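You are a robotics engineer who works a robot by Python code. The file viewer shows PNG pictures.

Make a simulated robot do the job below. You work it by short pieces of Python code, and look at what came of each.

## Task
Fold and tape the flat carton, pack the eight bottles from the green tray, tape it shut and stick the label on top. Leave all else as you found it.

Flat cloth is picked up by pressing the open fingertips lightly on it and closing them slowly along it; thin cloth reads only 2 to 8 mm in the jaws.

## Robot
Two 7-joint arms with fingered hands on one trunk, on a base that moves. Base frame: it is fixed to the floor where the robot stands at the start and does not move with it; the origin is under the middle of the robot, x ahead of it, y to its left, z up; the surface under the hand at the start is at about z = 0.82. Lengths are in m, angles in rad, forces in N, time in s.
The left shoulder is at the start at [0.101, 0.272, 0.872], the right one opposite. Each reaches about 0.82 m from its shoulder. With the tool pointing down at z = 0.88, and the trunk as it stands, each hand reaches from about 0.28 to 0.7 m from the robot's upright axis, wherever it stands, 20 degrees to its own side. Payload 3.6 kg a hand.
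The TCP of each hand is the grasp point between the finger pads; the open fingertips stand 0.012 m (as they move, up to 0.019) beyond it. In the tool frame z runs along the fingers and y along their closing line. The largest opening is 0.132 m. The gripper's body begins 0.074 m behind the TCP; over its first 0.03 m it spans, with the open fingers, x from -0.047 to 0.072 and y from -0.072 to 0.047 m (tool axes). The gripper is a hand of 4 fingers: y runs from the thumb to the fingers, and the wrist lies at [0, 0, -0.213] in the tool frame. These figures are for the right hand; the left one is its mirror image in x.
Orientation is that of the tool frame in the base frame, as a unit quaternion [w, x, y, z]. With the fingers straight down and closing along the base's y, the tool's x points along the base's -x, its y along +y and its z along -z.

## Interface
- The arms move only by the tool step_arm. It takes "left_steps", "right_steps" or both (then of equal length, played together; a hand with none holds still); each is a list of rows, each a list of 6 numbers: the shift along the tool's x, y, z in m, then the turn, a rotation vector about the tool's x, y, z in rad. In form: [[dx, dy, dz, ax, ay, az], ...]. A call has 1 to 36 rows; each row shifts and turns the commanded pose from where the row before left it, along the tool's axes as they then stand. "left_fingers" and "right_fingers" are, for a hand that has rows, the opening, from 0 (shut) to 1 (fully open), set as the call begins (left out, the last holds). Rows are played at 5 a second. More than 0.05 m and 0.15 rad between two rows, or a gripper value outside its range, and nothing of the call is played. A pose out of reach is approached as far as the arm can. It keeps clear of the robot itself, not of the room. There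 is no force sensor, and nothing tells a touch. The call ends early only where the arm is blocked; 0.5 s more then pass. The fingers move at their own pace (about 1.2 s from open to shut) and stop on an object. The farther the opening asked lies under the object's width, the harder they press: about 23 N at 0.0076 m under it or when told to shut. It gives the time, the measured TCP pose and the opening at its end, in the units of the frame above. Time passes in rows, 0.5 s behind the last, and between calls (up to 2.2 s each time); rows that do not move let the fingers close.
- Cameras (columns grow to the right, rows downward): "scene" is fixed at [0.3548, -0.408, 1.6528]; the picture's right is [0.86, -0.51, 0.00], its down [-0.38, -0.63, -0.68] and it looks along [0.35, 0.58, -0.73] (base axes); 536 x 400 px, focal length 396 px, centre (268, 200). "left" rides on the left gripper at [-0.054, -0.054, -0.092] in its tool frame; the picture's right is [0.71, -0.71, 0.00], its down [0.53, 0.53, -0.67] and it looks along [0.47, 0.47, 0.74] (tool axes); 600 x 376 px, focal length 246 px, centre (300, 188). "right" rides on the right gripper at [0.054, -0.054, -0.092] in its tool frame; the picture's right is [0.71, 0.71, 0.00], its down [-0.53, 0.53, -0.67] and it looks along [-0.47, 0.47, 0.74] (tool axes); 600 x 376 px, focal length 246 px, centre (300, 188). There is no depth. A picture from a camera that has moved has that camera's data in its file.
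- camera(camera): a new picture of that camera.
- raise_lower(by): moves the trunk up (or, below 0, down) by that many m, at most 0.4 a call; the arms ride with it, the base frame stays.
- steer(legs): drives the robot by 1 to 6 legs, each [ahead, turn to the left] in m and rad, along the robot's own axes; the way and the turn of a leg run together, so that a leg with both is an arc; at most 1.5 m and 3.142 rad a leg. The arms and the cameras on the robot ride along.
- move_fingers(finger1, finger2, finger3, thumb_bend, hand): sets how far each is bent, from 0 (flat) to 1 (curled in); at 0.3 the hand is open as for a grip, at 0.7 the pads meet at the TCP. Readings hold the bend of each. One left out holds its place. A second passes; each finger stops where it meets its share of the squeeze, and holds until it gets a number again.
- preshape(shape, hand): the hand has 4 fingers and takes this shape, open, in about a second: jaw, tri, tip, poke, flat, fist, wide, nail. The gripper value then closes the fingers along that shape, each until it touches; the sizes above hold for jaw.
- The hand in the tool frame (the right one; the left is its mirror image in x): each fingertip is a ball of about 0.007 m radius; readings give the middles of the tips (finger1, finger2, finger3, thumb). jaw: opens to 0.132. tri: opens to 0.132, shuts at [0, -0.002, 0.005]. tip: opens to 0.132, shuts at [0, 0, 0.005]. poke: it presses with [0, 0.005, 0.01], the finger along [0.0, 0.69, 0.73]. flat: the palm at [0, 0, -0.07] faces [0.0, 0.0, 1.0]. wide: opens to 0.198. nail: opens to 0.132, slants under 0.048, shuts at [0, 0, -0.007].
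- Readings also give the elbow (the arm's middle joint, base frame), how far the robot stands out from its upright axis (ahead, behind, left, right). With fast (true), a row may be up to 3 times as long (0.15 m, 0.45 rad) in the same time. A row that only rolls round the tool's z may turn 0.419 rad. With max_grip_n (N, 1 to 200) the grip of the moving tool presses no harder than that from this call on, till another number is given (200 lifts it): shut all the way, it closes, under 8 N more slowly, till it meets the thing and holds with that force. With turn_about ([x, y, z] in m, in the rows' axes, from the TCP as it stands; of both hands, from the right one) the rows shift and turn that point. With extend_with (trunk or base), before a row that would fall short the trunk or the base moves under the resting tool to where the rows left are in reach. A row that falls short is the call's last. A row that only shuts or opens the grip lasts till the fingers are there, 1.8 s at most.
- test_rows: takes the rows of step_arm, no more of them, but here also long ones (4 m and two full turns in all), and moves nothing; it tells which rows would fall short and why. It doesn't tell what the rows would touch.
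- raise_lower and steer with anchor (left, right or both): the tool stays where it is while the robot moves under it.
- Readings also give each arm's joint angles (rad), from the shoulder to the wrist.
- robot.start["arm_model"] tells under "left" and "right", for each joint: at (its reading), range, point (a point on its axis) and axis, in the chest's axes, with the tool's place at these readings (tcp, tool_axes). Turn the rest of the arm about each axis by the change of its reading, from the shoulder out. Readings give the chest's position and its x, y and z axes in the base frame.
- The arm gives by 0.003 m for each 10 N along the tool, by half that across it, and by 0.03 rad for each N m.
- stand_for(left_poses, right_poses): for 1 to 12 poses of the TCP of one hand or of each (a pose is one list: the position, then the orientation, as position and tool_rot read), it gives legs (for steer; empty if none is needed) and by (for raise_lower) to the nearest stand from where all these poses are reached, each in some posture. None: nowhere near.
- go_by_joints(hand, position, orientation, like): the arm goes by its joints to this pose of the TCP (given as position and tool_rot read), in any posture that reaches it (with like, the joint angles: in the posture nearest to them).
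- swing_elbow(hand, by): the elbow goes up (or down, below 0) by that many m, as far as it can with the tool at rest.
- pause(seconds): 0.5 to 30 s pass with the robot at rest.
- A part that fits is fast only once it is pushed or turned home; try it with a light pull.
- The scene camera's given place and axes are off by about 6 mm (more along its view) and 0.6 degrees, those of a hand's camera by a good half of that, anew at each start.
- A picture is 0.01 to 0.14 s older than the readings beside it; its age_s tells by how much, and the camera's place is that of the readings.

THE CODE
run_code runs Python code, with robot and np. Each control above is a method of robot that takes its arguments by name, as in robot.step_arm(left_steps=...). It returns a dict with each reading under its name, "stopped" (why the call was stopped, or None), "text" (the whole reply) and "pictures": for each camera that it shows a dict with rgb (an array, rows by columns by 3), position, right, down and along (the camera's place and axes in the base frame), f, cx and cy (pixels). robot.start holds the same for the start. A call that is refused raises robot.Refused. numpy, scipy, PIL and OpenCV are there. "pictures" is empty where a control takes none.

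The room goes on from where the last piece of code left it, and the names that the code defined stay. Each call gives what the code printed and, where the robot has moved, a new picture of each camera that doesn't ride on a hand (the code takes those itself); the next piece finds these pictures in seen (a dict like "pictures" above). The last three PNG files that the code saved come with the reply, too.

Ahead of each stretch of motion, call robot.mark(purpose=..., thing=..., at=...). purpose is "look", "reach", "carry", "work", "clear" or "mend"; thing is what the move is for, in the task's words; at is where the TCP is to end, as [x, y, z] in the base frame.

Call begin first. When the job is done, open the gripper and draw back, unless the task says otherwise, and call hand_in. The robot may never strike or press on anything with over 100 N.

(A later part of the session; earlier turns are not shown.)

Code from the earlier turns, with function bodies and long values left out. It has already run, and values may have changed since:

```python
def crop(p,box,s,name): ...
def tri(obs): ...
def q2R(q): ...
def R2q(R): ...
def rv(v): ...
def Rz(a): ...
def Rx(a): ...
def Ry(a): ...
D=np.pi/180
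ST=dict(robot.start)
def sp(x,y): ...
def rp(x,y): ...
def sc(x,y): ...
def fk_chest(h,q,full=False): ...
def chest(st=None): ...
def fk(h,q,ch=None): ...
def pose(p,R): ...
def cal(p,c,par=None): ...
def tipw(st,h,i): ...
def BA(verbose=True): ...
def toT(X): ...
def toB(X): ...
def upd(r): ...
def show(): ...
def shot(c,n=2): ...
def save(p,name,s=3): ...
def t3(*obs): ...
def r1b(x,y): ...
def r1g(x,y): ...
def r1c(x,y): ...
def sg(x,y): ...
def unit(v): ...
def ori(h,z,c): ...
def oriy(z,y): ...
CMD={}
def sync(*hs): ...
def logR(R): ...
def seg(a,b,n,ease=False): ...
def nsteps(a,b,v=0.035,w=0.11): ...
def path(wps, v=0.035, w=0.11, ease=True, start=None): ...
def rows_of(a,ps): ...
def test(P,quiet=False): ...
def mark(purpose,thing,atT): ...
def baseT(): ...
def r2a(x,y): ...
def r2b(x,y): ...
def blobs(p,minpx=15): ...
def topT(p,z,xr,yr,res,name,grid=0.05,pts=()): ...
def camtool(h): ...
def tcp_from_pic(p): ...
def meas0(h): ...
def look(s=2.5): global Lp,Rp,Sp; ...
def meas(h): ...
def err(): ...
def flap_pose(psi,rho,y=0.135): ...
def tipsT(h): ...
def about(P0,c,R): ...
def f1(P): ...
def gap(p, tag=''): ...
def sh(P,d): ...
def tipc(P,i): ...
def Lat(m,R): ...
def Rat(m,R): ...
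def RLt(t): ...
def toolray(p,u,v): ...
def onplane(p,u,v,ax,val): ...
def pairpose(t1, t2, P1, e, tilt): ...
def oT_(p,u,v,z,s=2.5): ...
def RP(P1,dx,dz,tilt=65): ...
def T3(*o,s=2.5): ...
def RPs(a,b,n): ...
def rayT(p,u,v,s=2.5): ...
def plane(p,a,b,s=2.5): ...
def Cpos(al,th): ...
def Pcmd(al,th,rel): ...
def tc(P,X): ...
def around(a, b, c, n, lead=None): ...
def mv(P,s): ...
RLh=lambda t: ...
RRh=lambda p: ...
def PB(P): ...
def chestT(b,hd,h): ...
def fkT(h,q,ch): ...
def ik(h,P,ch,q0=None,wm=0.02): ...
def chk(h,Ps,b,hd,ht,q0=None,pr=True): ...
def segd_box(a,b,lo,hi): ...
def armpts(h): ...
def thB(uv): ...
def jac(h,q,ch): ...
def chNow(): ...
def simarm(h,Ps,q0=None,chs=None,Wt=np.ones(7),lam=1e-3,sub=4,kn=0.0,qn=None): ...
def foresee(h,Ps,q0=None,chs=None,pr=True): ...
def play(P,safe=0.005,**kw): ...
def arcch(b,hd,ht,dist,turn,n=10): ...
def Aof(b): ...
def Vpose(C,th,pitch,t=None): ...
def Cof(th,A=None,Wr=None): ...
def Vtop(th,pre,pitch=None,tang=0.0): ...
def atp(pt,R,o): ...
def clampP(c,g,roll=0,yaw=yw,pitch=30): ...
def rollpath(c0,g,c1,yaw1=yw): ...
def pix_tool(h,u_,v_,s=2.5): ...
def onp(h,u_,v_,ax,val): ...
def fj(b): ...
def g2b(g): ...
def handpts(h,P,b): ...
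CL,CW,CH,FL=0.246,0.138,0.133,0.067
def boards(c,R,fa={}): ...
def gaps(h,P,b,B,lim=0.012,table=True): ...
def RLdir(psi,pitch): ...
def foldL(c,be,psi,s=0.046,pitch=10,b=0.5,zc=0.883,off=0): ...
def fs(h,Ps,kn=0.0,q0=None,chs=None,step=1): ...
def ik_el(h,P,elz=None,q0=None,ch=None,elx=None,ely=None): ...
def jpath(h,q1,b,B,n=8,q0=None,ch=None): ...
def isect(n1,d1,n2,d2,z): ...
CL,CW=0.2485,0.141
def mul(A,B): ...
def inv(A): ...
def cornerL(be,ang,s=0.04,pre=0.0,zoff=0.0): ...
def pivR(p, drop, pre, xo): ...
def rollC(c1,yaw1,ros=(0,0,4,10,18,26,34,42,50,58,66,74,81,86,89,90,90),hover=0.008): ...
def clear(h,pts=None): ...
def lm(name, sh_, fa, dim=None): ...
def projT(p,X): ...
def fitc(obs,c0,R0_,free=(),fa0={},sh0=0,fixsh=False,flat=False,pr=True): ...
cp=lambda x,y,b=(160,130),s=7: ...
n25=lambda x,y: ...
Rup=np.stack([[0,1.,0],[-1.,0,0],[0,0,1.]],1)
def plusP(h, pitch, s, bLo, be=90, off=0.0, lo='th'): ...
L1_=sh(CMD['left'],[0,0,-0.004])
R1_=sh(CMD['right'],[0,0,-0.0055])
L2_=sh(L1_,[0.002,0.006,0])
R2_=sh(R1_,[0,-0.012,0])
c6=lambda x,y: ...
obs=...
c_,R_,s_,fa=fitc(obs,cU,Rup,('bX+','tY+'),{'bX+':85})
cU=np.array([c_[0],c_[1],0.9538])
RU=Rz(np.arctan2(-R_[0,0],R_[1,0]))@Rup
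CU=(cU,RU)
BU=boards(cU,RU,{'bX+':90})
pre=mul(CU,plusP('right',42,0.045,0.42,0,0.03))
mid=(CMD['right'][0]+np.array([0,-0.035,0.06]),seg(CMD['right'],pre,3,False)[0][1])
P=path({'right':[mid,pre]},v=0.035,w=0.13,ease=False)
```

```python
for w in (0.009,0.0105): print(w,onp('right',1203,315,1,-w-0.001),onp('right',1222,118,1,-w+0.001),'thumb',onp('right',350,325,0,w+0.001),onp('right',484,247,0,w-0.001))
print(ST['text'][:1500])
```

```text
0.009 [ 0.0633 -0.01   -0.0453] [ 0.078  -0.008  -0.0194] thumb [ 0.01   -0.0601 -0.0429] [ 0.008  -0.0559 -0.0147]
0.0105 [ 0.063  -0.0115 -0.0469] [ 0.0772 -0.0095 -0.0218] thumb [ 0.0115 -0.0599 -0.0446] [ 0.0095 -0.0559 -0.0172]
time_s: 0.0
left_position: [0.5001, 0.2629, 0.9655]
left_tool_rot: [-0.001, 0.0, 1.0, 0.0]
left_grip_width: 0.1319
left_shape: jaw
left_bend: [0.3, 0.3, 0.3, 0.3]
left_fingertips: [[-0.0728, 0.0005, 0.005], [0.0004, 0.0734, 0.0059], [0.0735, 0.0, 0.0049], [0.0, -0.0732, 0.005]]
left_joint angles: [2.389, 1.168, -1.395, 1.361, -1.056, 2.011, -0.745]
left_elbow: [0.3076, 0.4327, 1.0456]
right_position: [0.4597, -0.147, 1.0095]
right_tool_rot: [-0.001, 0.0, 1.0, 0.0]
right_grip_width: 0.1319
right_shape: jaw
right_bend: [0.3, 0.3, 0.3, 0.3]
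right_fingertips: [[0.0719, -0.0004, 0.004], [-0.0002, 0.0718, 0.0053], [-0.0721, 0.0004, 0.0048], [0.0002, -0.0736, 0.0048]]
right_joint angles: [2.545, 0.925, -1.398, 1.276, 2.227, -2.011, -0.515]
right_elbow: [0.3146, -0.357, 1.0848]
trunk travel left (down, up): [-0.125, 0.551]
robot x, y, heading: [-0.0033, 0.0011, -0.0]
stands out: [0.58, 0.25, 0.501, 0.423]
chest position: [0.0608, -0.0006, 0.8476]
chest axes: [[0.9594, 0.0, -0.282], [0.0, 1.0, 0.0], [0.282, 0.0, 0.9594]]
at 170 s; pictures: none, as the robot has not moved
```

```python
FB=np.array([0.0,0.16,0.3,0.42,0.46,0.7])
FJ=np.array([[(0.034,-0.087),(0.070,-0.052),(0.091,-0.032),(0.1056,-0.018)],
             [(0.034,-0.087),(0.062,-0.0455),(0.0775,-0.020),(0.087,-0.003)],
             [(0.034,-0.087),(0.058,-0.043),(0.067,-0.015),(0.073,0.005)],
             [(0.034,-0.087),(0.059,-0.043),(0.056,-0.015),(0.053,0.005)],
             [(0.034,-0.087),(0.057,-0.041),(0.052,-0.012),(0.046,0.005)],
             [(0.034,-0.087),(0.036,-0.038),(0.022,-0.012),(0.008,0.0045)]])
bR=[0.0,0.42,0.0,0.3]
for be,pt,s in [(0,42,0.047),(20,42,0.047),(45,42,0.046),(70,42,0.044),(90,42,0.042)]:
    Pq=mul(CU,plusP('right',pt,s,0.3,be)); print(be,np.round(Pq[0],3),gaps('right',Pq,bR,boards(cU,RU,{'bX+':90,'bX-':be}),0.02))
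for ph in (20,40,52,60,70): print(ph,gaps('right',Pq,bR,boards(cU,RU,{'bX+':90,'bX-':90,'bY+':ph,'bY-':ph}),0.02))
print('left')
for pt in (50,58,65):
  PqL=mul(CU,plusP('left',pt,0.04,0.3)); print(pt,np.round(PqL[0],3),gaps('left',PqL,[0,0.3,0,0.3],boards(cU,RU,{'bX+':90,'bX-':90}),0.02))
  for bl in (0.1,0.2,0.3,0.4,0.5,0.55,0.6):
    ph=0
    while ph<89 and min([v[0] for k,v in gaps('left',PqL,[bl,0.3,bl,0.3],{'f':boards(cU,RU,{'bY+':ph})['bY+']},0.05,False).items()]+[9])<0 or (ph<89 and abs(RU.T@(handpts('left',PqL,[bl,0.3,bl,0.3])[0][12]-cU))[1]<CW/2-0.045*np.tan(ph*D)): ph+=2
    print('   ',bl,ph,gaps('left',PqL,[bl,0.3,bl,0.3],{'f':boards(cU,RU,{'bY+':ph})['bY+']},0.05,False))
  XL,RL_,NL=handpts('left',PqL,[0,0.3,0,0.3]); XR,RR_,NR=handpts('right',Pq,bR); dd=np.linalg.norm(XL[:,None]-XR[None],axis=2)-RL_[:,None]-RR_[None]; i,j=np.unravel_index(dd.argmin(),dd.shape); print('  hands',round(dd.min(),3),NL[i],NR[j])
```

```text
0 [0.192 0.142 1.121] {'bX-': (0, 'th.tip')}
20 [0.192 0.159 1.122] {'bX-': (0, 'th.tip')}
45 [0.192 0.177 1.114] {'bX-': (0, 'th.tip')}
70 [0.192 0.19  1.098] {'bX-': (0, 'th.tip')}
90 [0.191 0.193 1.084] {'bY+': (15, 'cam'), 'bX-': (0, 'th.tip'), 'bY-': (16, 'f3.m')}
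20 {'bY+': (14, 'cam'), 'bX-': (0, 'th.tip')}
40 {'bY+': (16, 'th.p'), 'bX-': (0, 'th.tip'), 'bY-': (16, 'th.p')}
52 {'bY+': (7, 'th.m'), 'bX-': (0, 'th.tip'), 'bY-': (7, 'th.m')}
60 {'bY+': (2, 'th.m'), 'bX-': (0, 'th.tip'), 'bY-': (2, 'th.m')}
70 {'bY+': (-3, 'th.m'), 'bX-': (0, 'th.tip'), 'bY-': (-3, 'th.m')}
left
50 [0.191 0.262 1.077] {'bX+': (0, 'th.tip'), 'bY+': (13, 'f1.m'), 'bY-': (13, 'f3.m')}
    0.1 0 {'f': (4, 'f1.m')}
    0.2 6 {'f': (1, 'f1.m')}
    0.3 12 {'f': (0, 'f1.m')}
    0.4 26 {'f': (1, 'f1.tip')}
    0.5 40 {'f': (1, 'f1.tip')}
    0.55 44 {'f': (0, 'f1.tip')}
    0.6 48 {'f': (0, 'f1.tip')}
  hands -0.014 f2.m f2.m
58 [0.191 0.256 1.069] {'bX+': (0, 'th.tip'), 'bY+': (9, 'f1.m'), 'bY-': (9, 'f3.m')}
    0.1 0 {'f': (1, 'f1.m')}
    0.2 8 {'f': (0, 'f1.m')}
    0.3 14 {'f': (0, 'f1.m')}
    0.4 30 {'f': (1, 'f1.tip')}
    0.5 44 {'f': (0, 'f1.tip')}
    0.55 50 {'f': (0, 'f1.tip')}
    0.6 54 {'f': (0, 'f1.tip')}
  hands -0.015 f2.m f2.d
65 [0.191 0.251 1.062] {'bX+': (0, 'th.tip'), 'bY+': (6, 'f1.m'), 'bY-': (6, 'f3.m')}
    0.1 4 {'f': (1, 'f1.m')}
    0.2 10 {'f': (0, 'f1.m')}
    0.3 16 {'f': (1, 'f1.m')}
    0.4 34 {'f': (0, 'f1.tip')}
    0.5 52 {'f': (1, 'f1.tip')}
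    0.55 56 {'f': (0, 'f1.tip')}
    0.6 60 {'f': (0, 'f1.tip')}
  hands -0.015 f2.p f2.d
at 170 s; pictures: none, as the robot has not moved
```

```python
bR=[0.03,0.68,0.03,0.3]
KR=[mul(CU,plusP('right',pt,s,0.3,be,of)) for be,pt,s,of in [(0,39,0.048,0.002),(20,37,0.048,0),(45,34,0.047,0),(70,32,0.046,0),(82,32,0.045,0),(90,32,0.044,0)]]
for Pq,be in zip(KR,(0,20,45,70,82,90)): print(be,np.round(Pq[0],3),gaps('right',Pq,bR,boards(cU,RU,{'bX+':90,'bX-':be}),0.02))
def hh(PL_,bL_,PR_,bR_):
    XL,RL_,NL=handpts('left',PL_,bL_); XR,RR_,NR=handpts('right',PR_,bR_); dd=np.linalg.norm(XL[:,None]-XR[None],axis=2)-RL_[:,None]-RR_[None]; i,j=np.unravel_index(dd.argmin(),dd.shape); return round(dd.min(),3),NL[i],NR[j]
print(hh(mul(CU,plusP('left',58,0.04,0.3)),[0,0.55,0,0.3],KR[-1],bR), gaps('right',CMD['right'],bR,BU,0.03))
P=path({'right':KR},v=0.018,w=0.1,ease=False); foresee('right',P['right']); assert test(P,True)
mark('work','short flap of the carton',KR[-1][0])
upd(robot.move_fingers(hand='right',finger1=0.03,finger3=0.03,finger2=0.68,thumb_bend=0.3)); print(ST['right_bend'])
play(P); err(); print(ST['right_fingertips']); look()
```

```text
0 [0.192 0.137 1.125] {'bX-': (2, 'th.tip')}
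20 [0.192 0.154 1.126] {'bX-': (0, 'th.tip')}
45 [0.192 0.169 1.12 ] {'bX-': (0, 'th.tip')}
70 [0.192 0.181 1.106] {'bX-': (0, 'th.tip')}
82 [0.192 0.184 1.097] {'bX-': (0, 'th.tip')}
90 [0.192 0.185 1.091] {'bY+': (15, 'f1.m'), 'bX-': (0, 'th.tip'), 'bY-': (15, 'f3.m')}
(np.float64(0.016), 'f2.m', 'f2.tip') {'bX-': (17, 'f2.tip')}
  right elbow z 1.258..1.281 end [-0.07 -0.1   1.26] q [ 2.01  1.21 -2.    1.48  0.    1.05  1.61] min|q6| 1.05 margin 0.43 (j3) err 0.000 {}
[0.03, 0.59, 0.03, 0.31]
  right elbow z 1.258..1.281 end [-0.07 -0.1   1.26] q [ 2.01  1.21 -2.    1.48  0.    1.05  1.61] min|q6| 1.05 margin 0.43 (j3) err 0.000 {}
left pos [0.1957 0.34   1.0219] err mm [1.7 1.6 3.2] rot err [-0.003 -0.008  0.003] w 0.0816 bend [0.45, 0.46, 0.45, 0.45] q [ 2.08  0.48 -2.17  1.05  0.17  1.14  1.13] elb z 1.2494
right pos [0.1902 0.1845 1.0939] err mm [-1.4 -0.3  3.1] rot err [-0.003 -0.005 -0.002] w 0.1093 bend [0.03, 0.68, 0.03, 0.34] q [ 2.04  1.21 -2.04  1.49  0.02  1.05  1.6 ] elb z 1.2637
[[0.0982, 0.0003, -0.0115], [-0.0001, 0.0112, 0.0045], [-0.0976, 0.0003, -0.0111], [0.0003, -0.0755, 0.0024]]
at 174 s; pictures: scene, a.png, b.png, c.png
```

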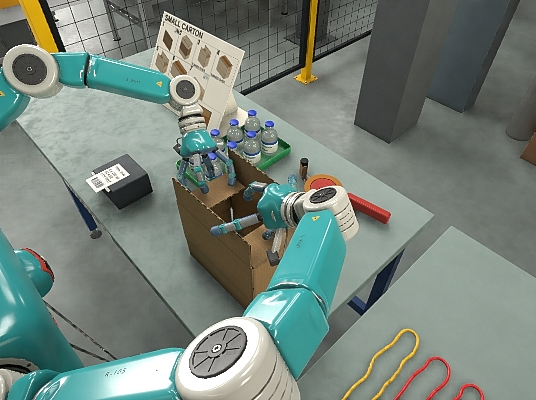

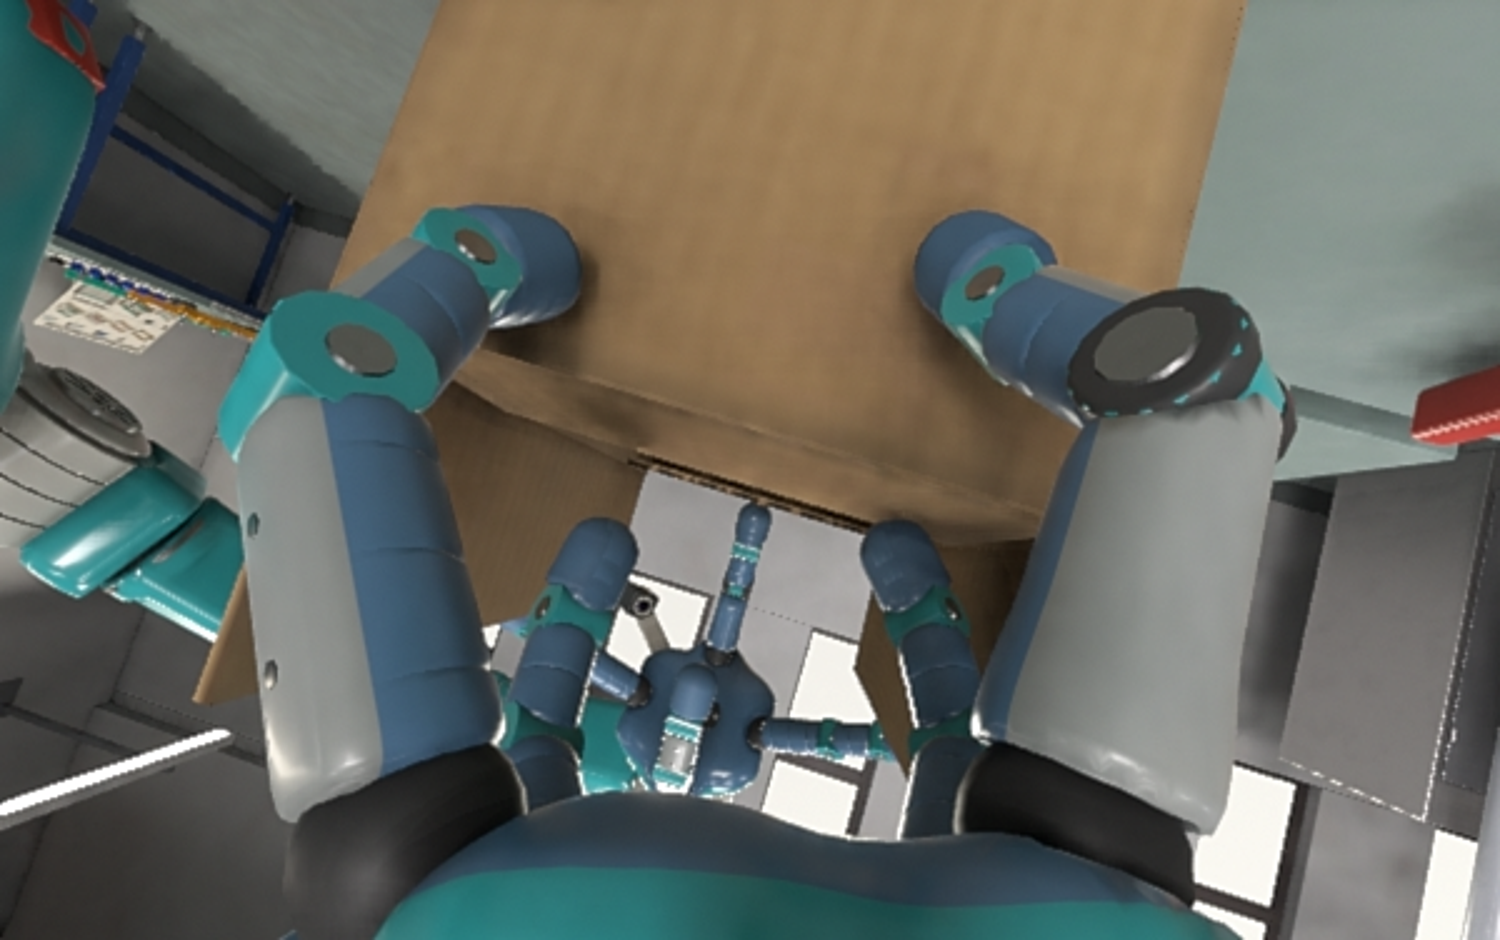

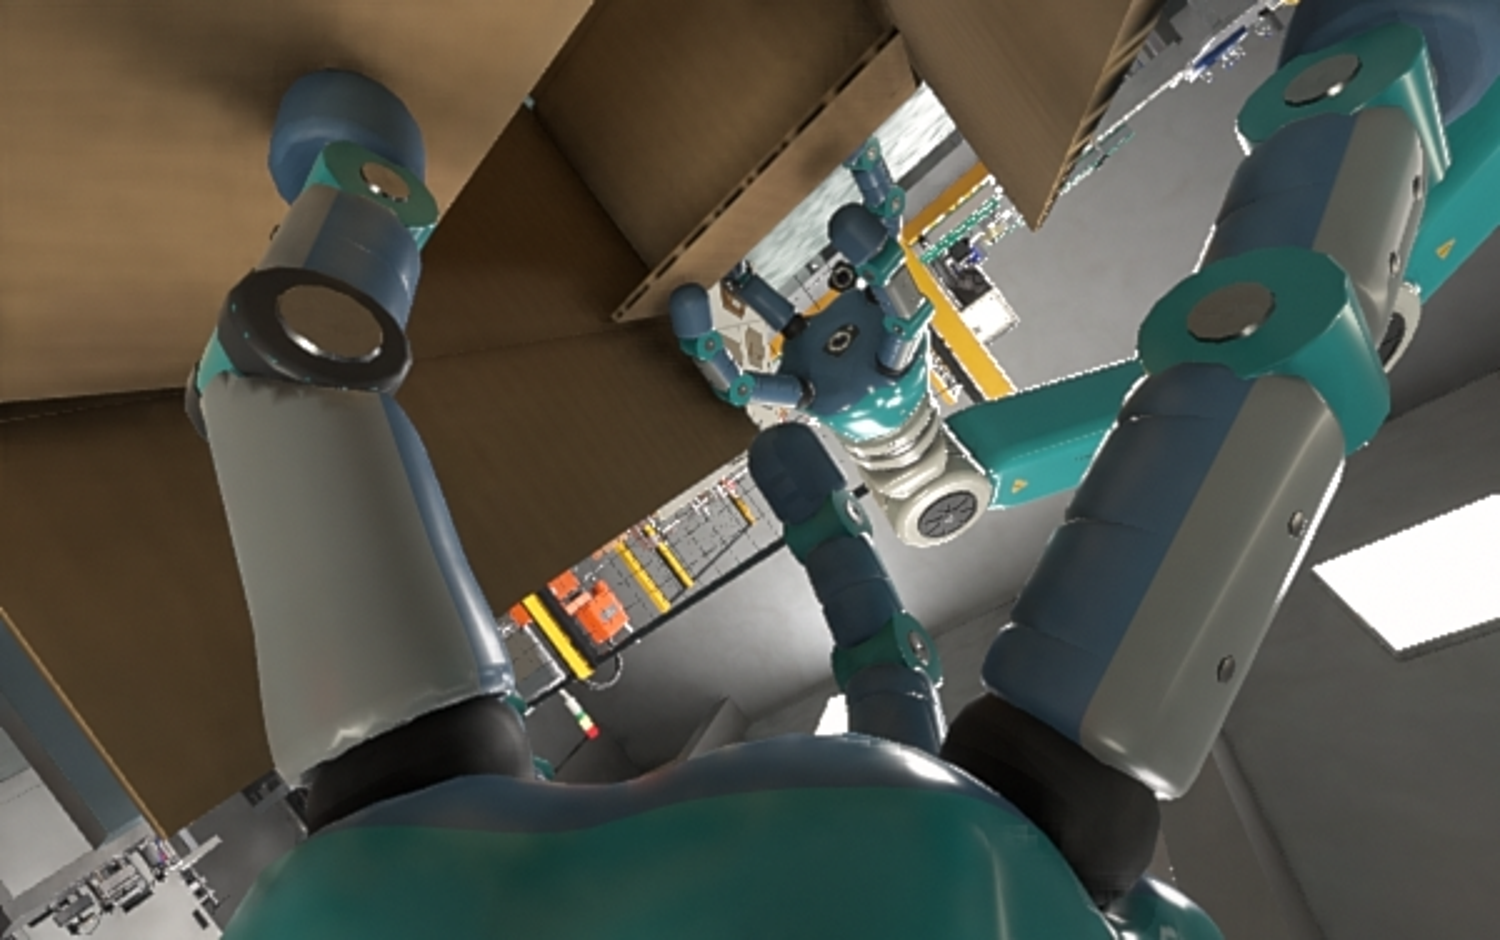

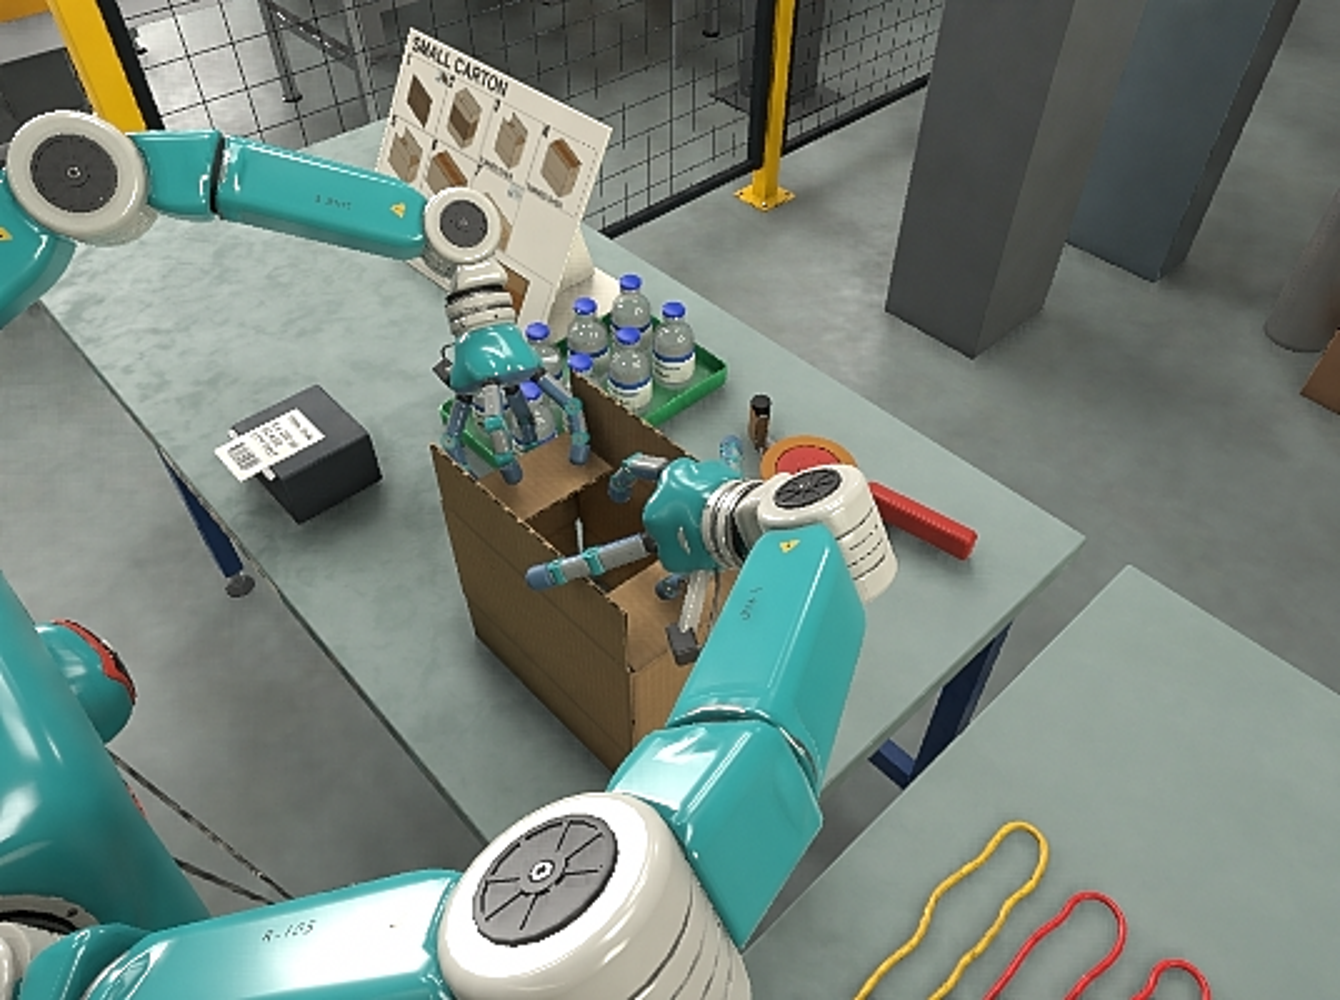

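```python
print('R thumb',np.round(RU.T@(tipsT('right')[3]-cU),4),'L',[np.round(RU.T@(t-cU),4) for t in tipsT('left')])
preL=mul(CU,plusP('left',56,0.047,0.3,43,0.01))
m1=(CMD['left'][0]+np.array([0,0.022,0.03]),CMD['left'][1]); m2=(CMD['left'][0]+np.array([-0.002,0.012,0.085]),seg(CMD['left'],preL,2,False)[0][1])
P=path({'left':[m1,m2,preL]},v=0.03,w=0.12,ease=False)
B43=boards(cU,RU,{'bX+':43,'bX-':88})
for p_ in P['left']: print(np.round(p_[0],3),gaps('left',p_,0.45,B43,0.015),hh(p_,0.45,CMD['right'],bR))
KL=[mul(CU,plusP('left',56,s,0.3,be)) for be,s in [(45,0.047),(65,0.046),(80,0.044),(91,0.042)]]
bL=[0.03,0.55,0.03,0.3]
for p_,be in zip([preL]+KL,(43,45,65,80,91)): print(np.round(p_[0],3),gaps('left',p_,bL,boards(cU,RU,{'bX+':be,'bX-':88}),0.02),hh(p_,bL,CMD['right'],bR))
o=fs('left',P['left']+KL,step=2)
```

```text
R thumb [-0.0842  0.0015  0.0749] L [array([0.1337, 0.0332, 0.0523]), array([0.0835, 0.0223, 0.0953]), array([ 0.0782, -0.0419,  0.0763]), array([ 0.1296, -0.0319,  0.0324])]
[0.194 0.349 1.034] {'wX+': (5, 'th.tip'), 'bX+': (-8, 'f3.d'), 'bY-': (-2, 'f3.p')} (np.float64(0.12), 'f2.tip', 'f2.tip')
[0.194 0.36  1.049] {'bX+': (0, 'f3.tip'), 'bY-': (0, 'f3.p')} (np.float64(0.127), 'f2.tip', 'f2.tip')
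[0.193 0.357 1.067] {'bX+': (11, 'f3.tip'), 'bY-': (7, 'f3.m')} (np.float64(0.118), 'f2.tip', 'f2.tip')
[0.193 0.354 1.085] {'bY-': (13, 'f3.m')} (np.float64(0.112), 'f2.tip', 'f2.tip')
[0.192 0.35  1.104] {} (np.float64(0.108), 'f2.tip', 'f2.tip')
[0.192 0.327 1.106] {} (np.float64(0.083), 'f2.tip', 'f2.tip')
[0.191 0.303 1.108] {} (np.float64(0.059), 'f2.tip', 'f2.m')
[0.191 0.279 1.109] {'bX+': (5, 'th.tip')} (np.float64(0.034), 'f2.tip', 'f2.m')
[0.191 0.279 1.109] {'bX+': (10, 'th.tip')} (np.float64(0.045), 'f2.tip', 'f2.d')
[0.191 0.271 1.102] {'bX+': (0, 'th.tip')} (np.float64(0.035), 'f2.tip', 'f2.tip')
[0.191 0.259 1.09 ] {'bX+': (0, 'th.tip')} (np.float64(0.021), 'f2.tip', 'f2.tip')
[0.191 0.255 1.079] {'bX+': (0, 'th.tip'), 'bY+': (14, 'f1.m'), 'bY-': (14, 'f3.m')} (np.float64(0.017), 'f2.tip', 'f2.tip')
[0.191 0.255 1.071] {'bX+': (0, 'th.tip'), 'bY+': (7, 'f1.m'), 'bY-': (7, 'f3.m')} (np.float64(0.017), 'f2.m', 'f2.tip')
0 [0.194 0.349 1.034] q [ 2.09  0.5  -2.17  1.05  0.17  1.17  1.14] elb [0.01 0.63 1.26] wr [0.23 0.45 1.15] {} 
2 [0.193 0.357 1.067] q [ 2.18  0.54 -2.21  1.1   0.19  1.16  1.27] elb [-0.01  0.64  1.28] wr [0.23 0.46 1.18] {} 
4 [0.192 0.35  1.104] q [ 2.31  0.53 -2.28  1.14  0.22  1.11  1.53] elb [-0.03  0.63  1.32] wr [0.21 0.45 1.22] {} 
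6 [0.191 0.303 1.108] q [ 2.39  0.4  -2.34  1.1   0.27  1.04  1.82] elb [-0.04  0.58  1.33] wr [0.2  0.4  1.23] {} 
8 [0.191 0.271 1.102] q [ 2.41  0.29 -2.37  1.03  0.3   1.02  1.98] elb [-0.05  0.55  1.32] wr [0.19 0.36 1.23] {} 
10 [0.191 0.255 1.079] q [ 2.38  0.24 -2.37  1.02  0.3   0.98  1.98] elb [-0.04  0.54  1.31] wr [0.19 0.34 1.21] {} 
11 [0.191 0.255 1.071] q [ 2.37  0.24 -2.36  1.03  0.3   0.96  1.97] elb [-0.04  0.54  1.31] wr [0.19 0.34 1.2 ] {}
at 174 s; pictures: none, as the robot has not moved
```

```python
m1=(CMD['left'][0]+np.array([-0.005,0.022,0.03]),CMD['left'][1]); m2=(CMD['left'][0]+np.array([-0.005,0.008,0.085]),seg(CMD['left'],preL,2,False)[0][1])
P=path({'left':[m1,m2,preL]},v=0.03,w=0.12,ease=False); P['right']=[sh(CMD['right'],[0,0,-0.002])]*len(P['left'])
mark('reach','long flaps of the carton',KL[-1][0])
play(P)
upd(robot.move_fingers(hand='left',finger1=0.02,finger3=0.02,finger2=0.55,thumb_bend=0.3)); err(); look()
```

```text
left elbow z 1.258..1.326 end [-0.05  0.56  1.33] q [ 2.41  0.33 -2.33  1.04  0.24  1.03  2.  ] min|q6| 1.03 margin 0.23 (j3) err 0.000 {}
  right elbow z 1.255..1.259 end [-0.07 -0.11  1.25] q [ 1.99  1.21 -1.98  1.48 -0.01  1.05  1.62] min|q6| 1.05 margin 0.54 (j3) err 0.000 {}
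left pos [0.1916 0.281  1.1077] err mm [ 1.1  1.7 -1.8] rot err [-0.004 -0.003  0.001] w 0.0955 bend [0.18, 0.55, 0.17, 0.33] q [ 2.37  0.38 -2.22  1.07  0.09  1.    2.08] elb z 1.3242
right pos [0.1917 0.1831 1.0887] err mm [ 0.1 -1.6 -0.1] rot err [ 0.    -0.002 -0.001] w 0.1067 bend [0.03, 0.68, 0.03, 0.3] q [ 2.02  1.21 -2.03  1.49  0.02  1.04  1.59] elb z 1.2612
at 178 s; pictures: scene, a.png, b.png, c.png
```

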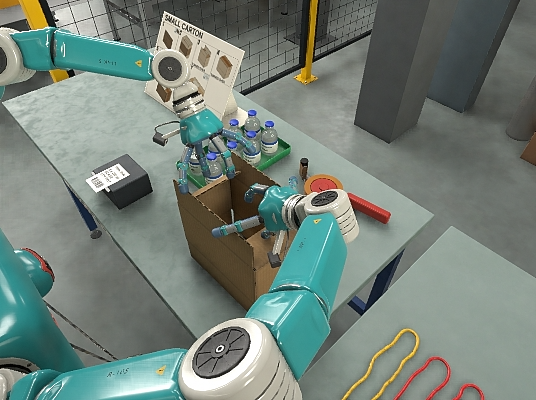

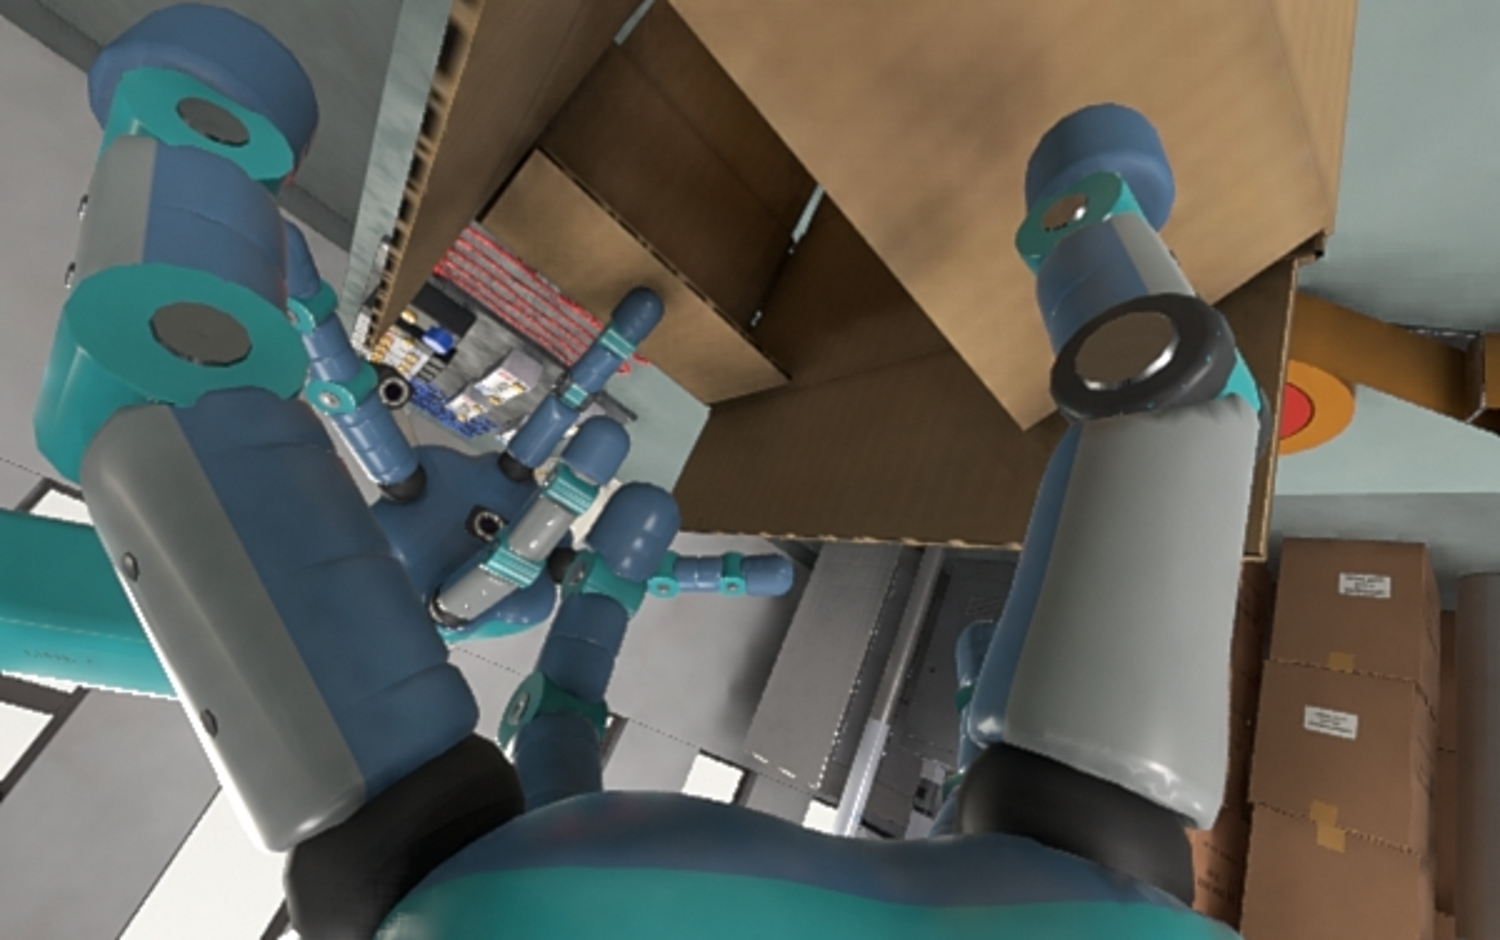

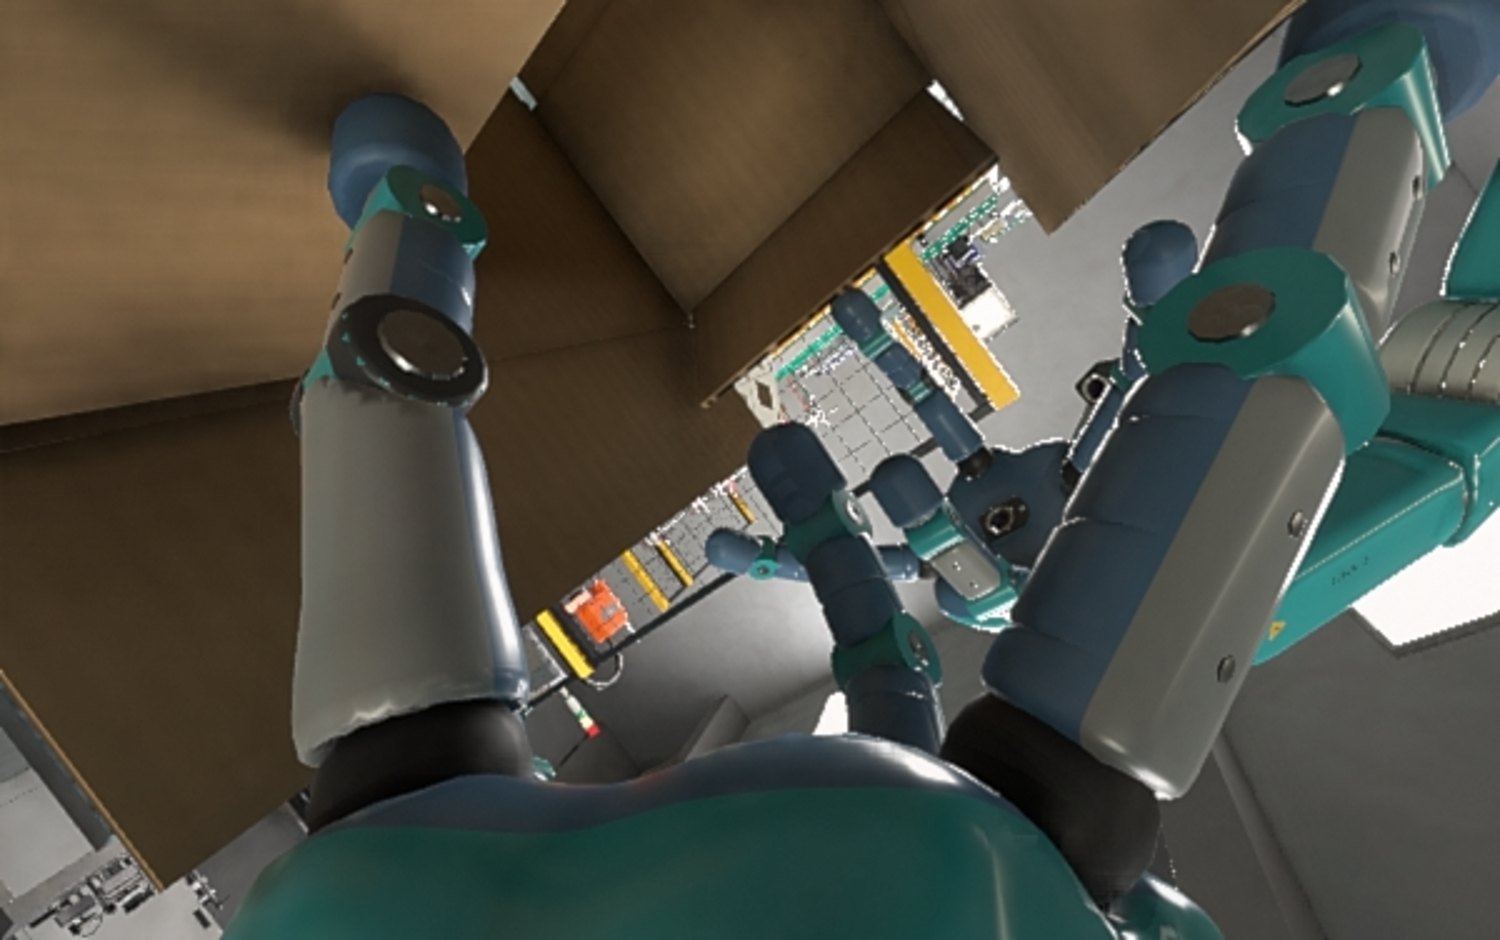

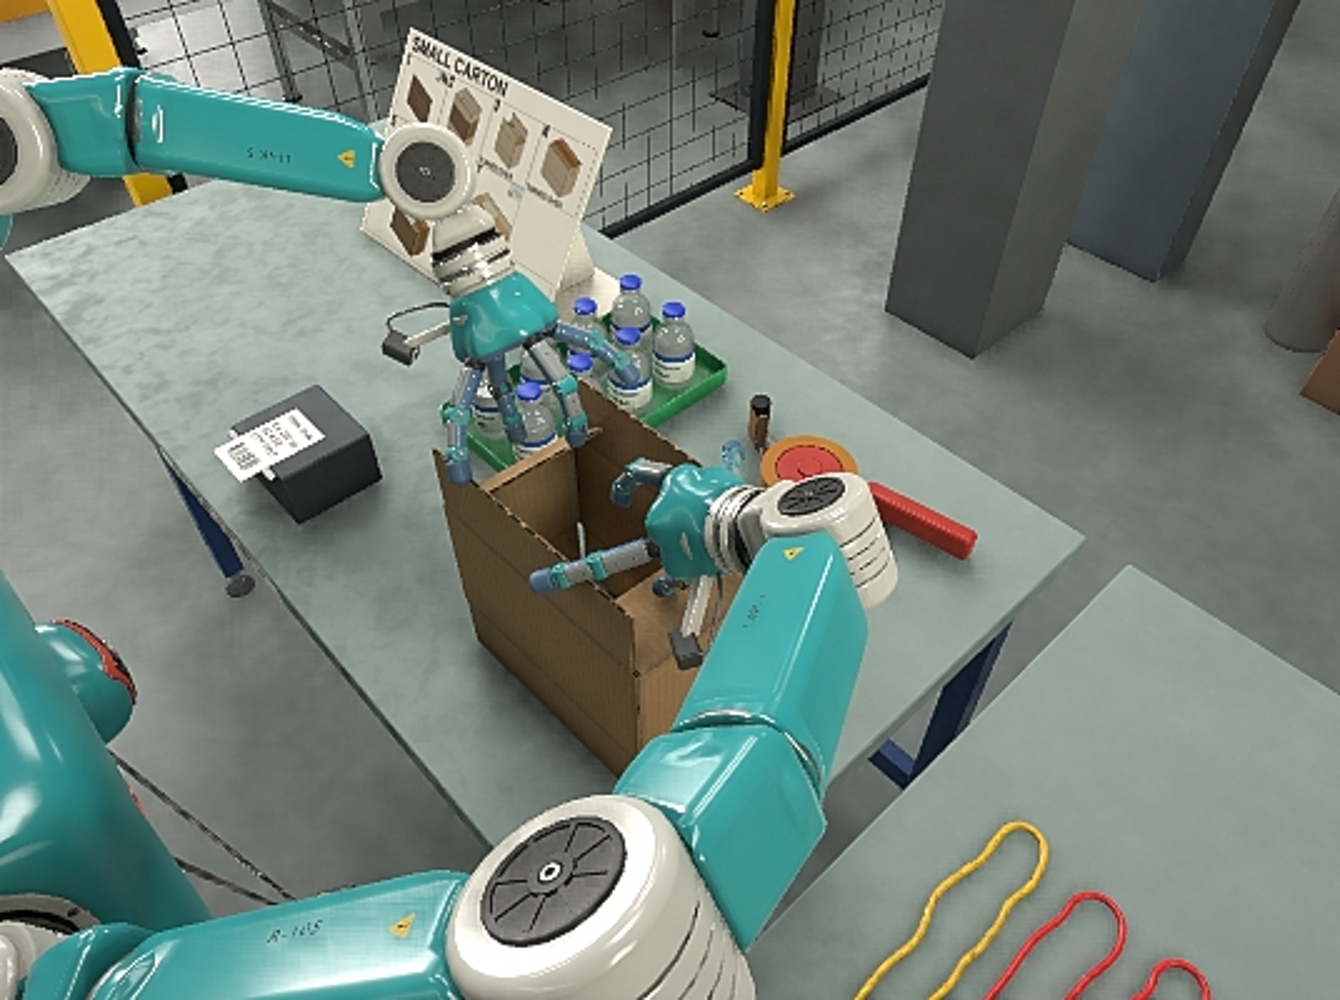

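```python
obs=[(Sp,('L',1,1,1),n25(435,449)),(Sp,('L',1,-1,1),n25(634,616)),(Sp,('c',1,-1,1),n25(638,674)),(Sp,('c',-1,1,-1),n25(580,523)),(Sp,('L',-1,1,1),n25(478,637)),(Sp,('S',1,1,-1),n25(600,430)),
(Lp,('L',1,1,-1),n25(1263,558)),(Lp,('c',1,1,-1),n25(1325,245)),(Lp,('S',1,1,-1),n25(1025,430)),(Lp,('S',1,-1,-1),n25(790,380)),(Lp,('S',1,-1,1),n25(537,148)),(Lp,('c',1,-1,-1),n25(710,405)),(Lp,('L',1,-1,1),n25(375,345)),
(Rp,('L',1,1,1),n25(1050,232)),(Rp,('L',1,-1,-1),n25(160,888)),(Rp,('S',1,1,-1),n25(703,405)),(Rp,('c',1,1,-1),n25(692,320))]
c_,R_,s_,fa=fitc(obs,cU,RU,('bX+','bX-','bY+','bY-','tY+'),{'bX+':43,'bX-':90})
print(np.round(c_+R_@np.array([0,0,CH/2]),4),[np.round(R_.T@(t-c_),4) for t in tipsT('right')])
```

```text
c [0.1896 0.2248 0.9573] X [-0.026  1.    -0.001] Z [-0.009  0.001  1.   ] yaw 1.5 shear 2.8 {'bX+': 52.1, 'bX-': 95.0, 'bY+': 3.2, 'bY-': 6.9, 'tY+': 0.4} 
res [[-0.5, -1.4], [0.0, 0.6], [-0.2, 2.0], [-0.1, -1.1], [-0.0, -0.1], [-0.0, -0.4], [0.5, -5.7], [3.3, 0.2], [0.7, -1.6], [-0.3, 0.1], [0.2, -0.1], [-0.7, 2.0], [-0.4, 1.4], [-0.2, 0.2], [-1.0, 1.4], [0.4, -0.4], [0.5, 0.6]]
[0.189  0.2248 1.0238] [array([-0.0499,  0.0961,  0.1384]), array([-0.0321, -0.0025,  0.1385]), array([-0.0526, -0.0997,  0.1367]), array([-0.0731, -0.0016,  0.0673])]
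at 178 s; pictures: none, as the robot has not moved
```

```python
cU=np.array([0.190,0.2265,0.955]); RU=Rz(1.2*D)@Rup; CU=(cU,RU)
KL=[mul(CU,plusP('left',56,s,0.3,be)) for be,s in [(46,0.046),(65,0.045),(80,0.043),(92,0.041)]]
print([hh(p_,bL,CMD['right'],bR) for p_ in KL])
P=path({'left':[CMD['left']]+KL},v=0.012,w=0.1,ease=False)
mark('work','short flap of the carton',KL[-1][0])
play(P); err(); look(); print([np.round(RU.T@(t-cU),4) for t in tipsT('left')])
```

```text
[(np.float64(0.032), 'f2.tip', 'f2.d'), (np.float64(0.018), 'f2.tip', 'f2.tip'), (np.float64(0.013), 'f2.tip', 'f2.tip'), (np.float64(0.014), 'f2.d', 'f2.tip')]
  left elbow z 1.300..1.320 end [-0.03  0.56  1.3 ] q [ 2.31  0.3  -2.19  1.04  0.06  0.92  2.11] min|q6| 0.92 margin 0.35 (j3) err 0.000 {}
left pos [0.1879 0.2515 1.0739] err mm [-1.6 -0.2  2.9] rot err [ 0.001 -0.001  0.   ] w 0.1114 bend [0.05, 0.55, 0.05, 0.29] q [ 2.33  0.3  -2.21  1.05  0.09  0.92  2.1 ] elb z 1.303
right pos [0.1914 0.1827 1.0887] err mm [-0.2 -2.  -0.2] rot err [ 0.    -0.002 -0.001] w 0.1064 bend [0.03, 0.68, 0.03, 0.3] q [ 2.03  1.21 -2.03  1.49  0.02  1.04  1.59] elb z 1.2613
[array([0.0305, 0.0985, 0.1279]), array([-0.0034,  0.0017,  0.1323]), array([ 0.031 , -0.0956,  0.128 ]), array([0.0909, 0.0014, 0.0721])]
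at 180 s; pictures: scene, a.png, b.png, c.png
```

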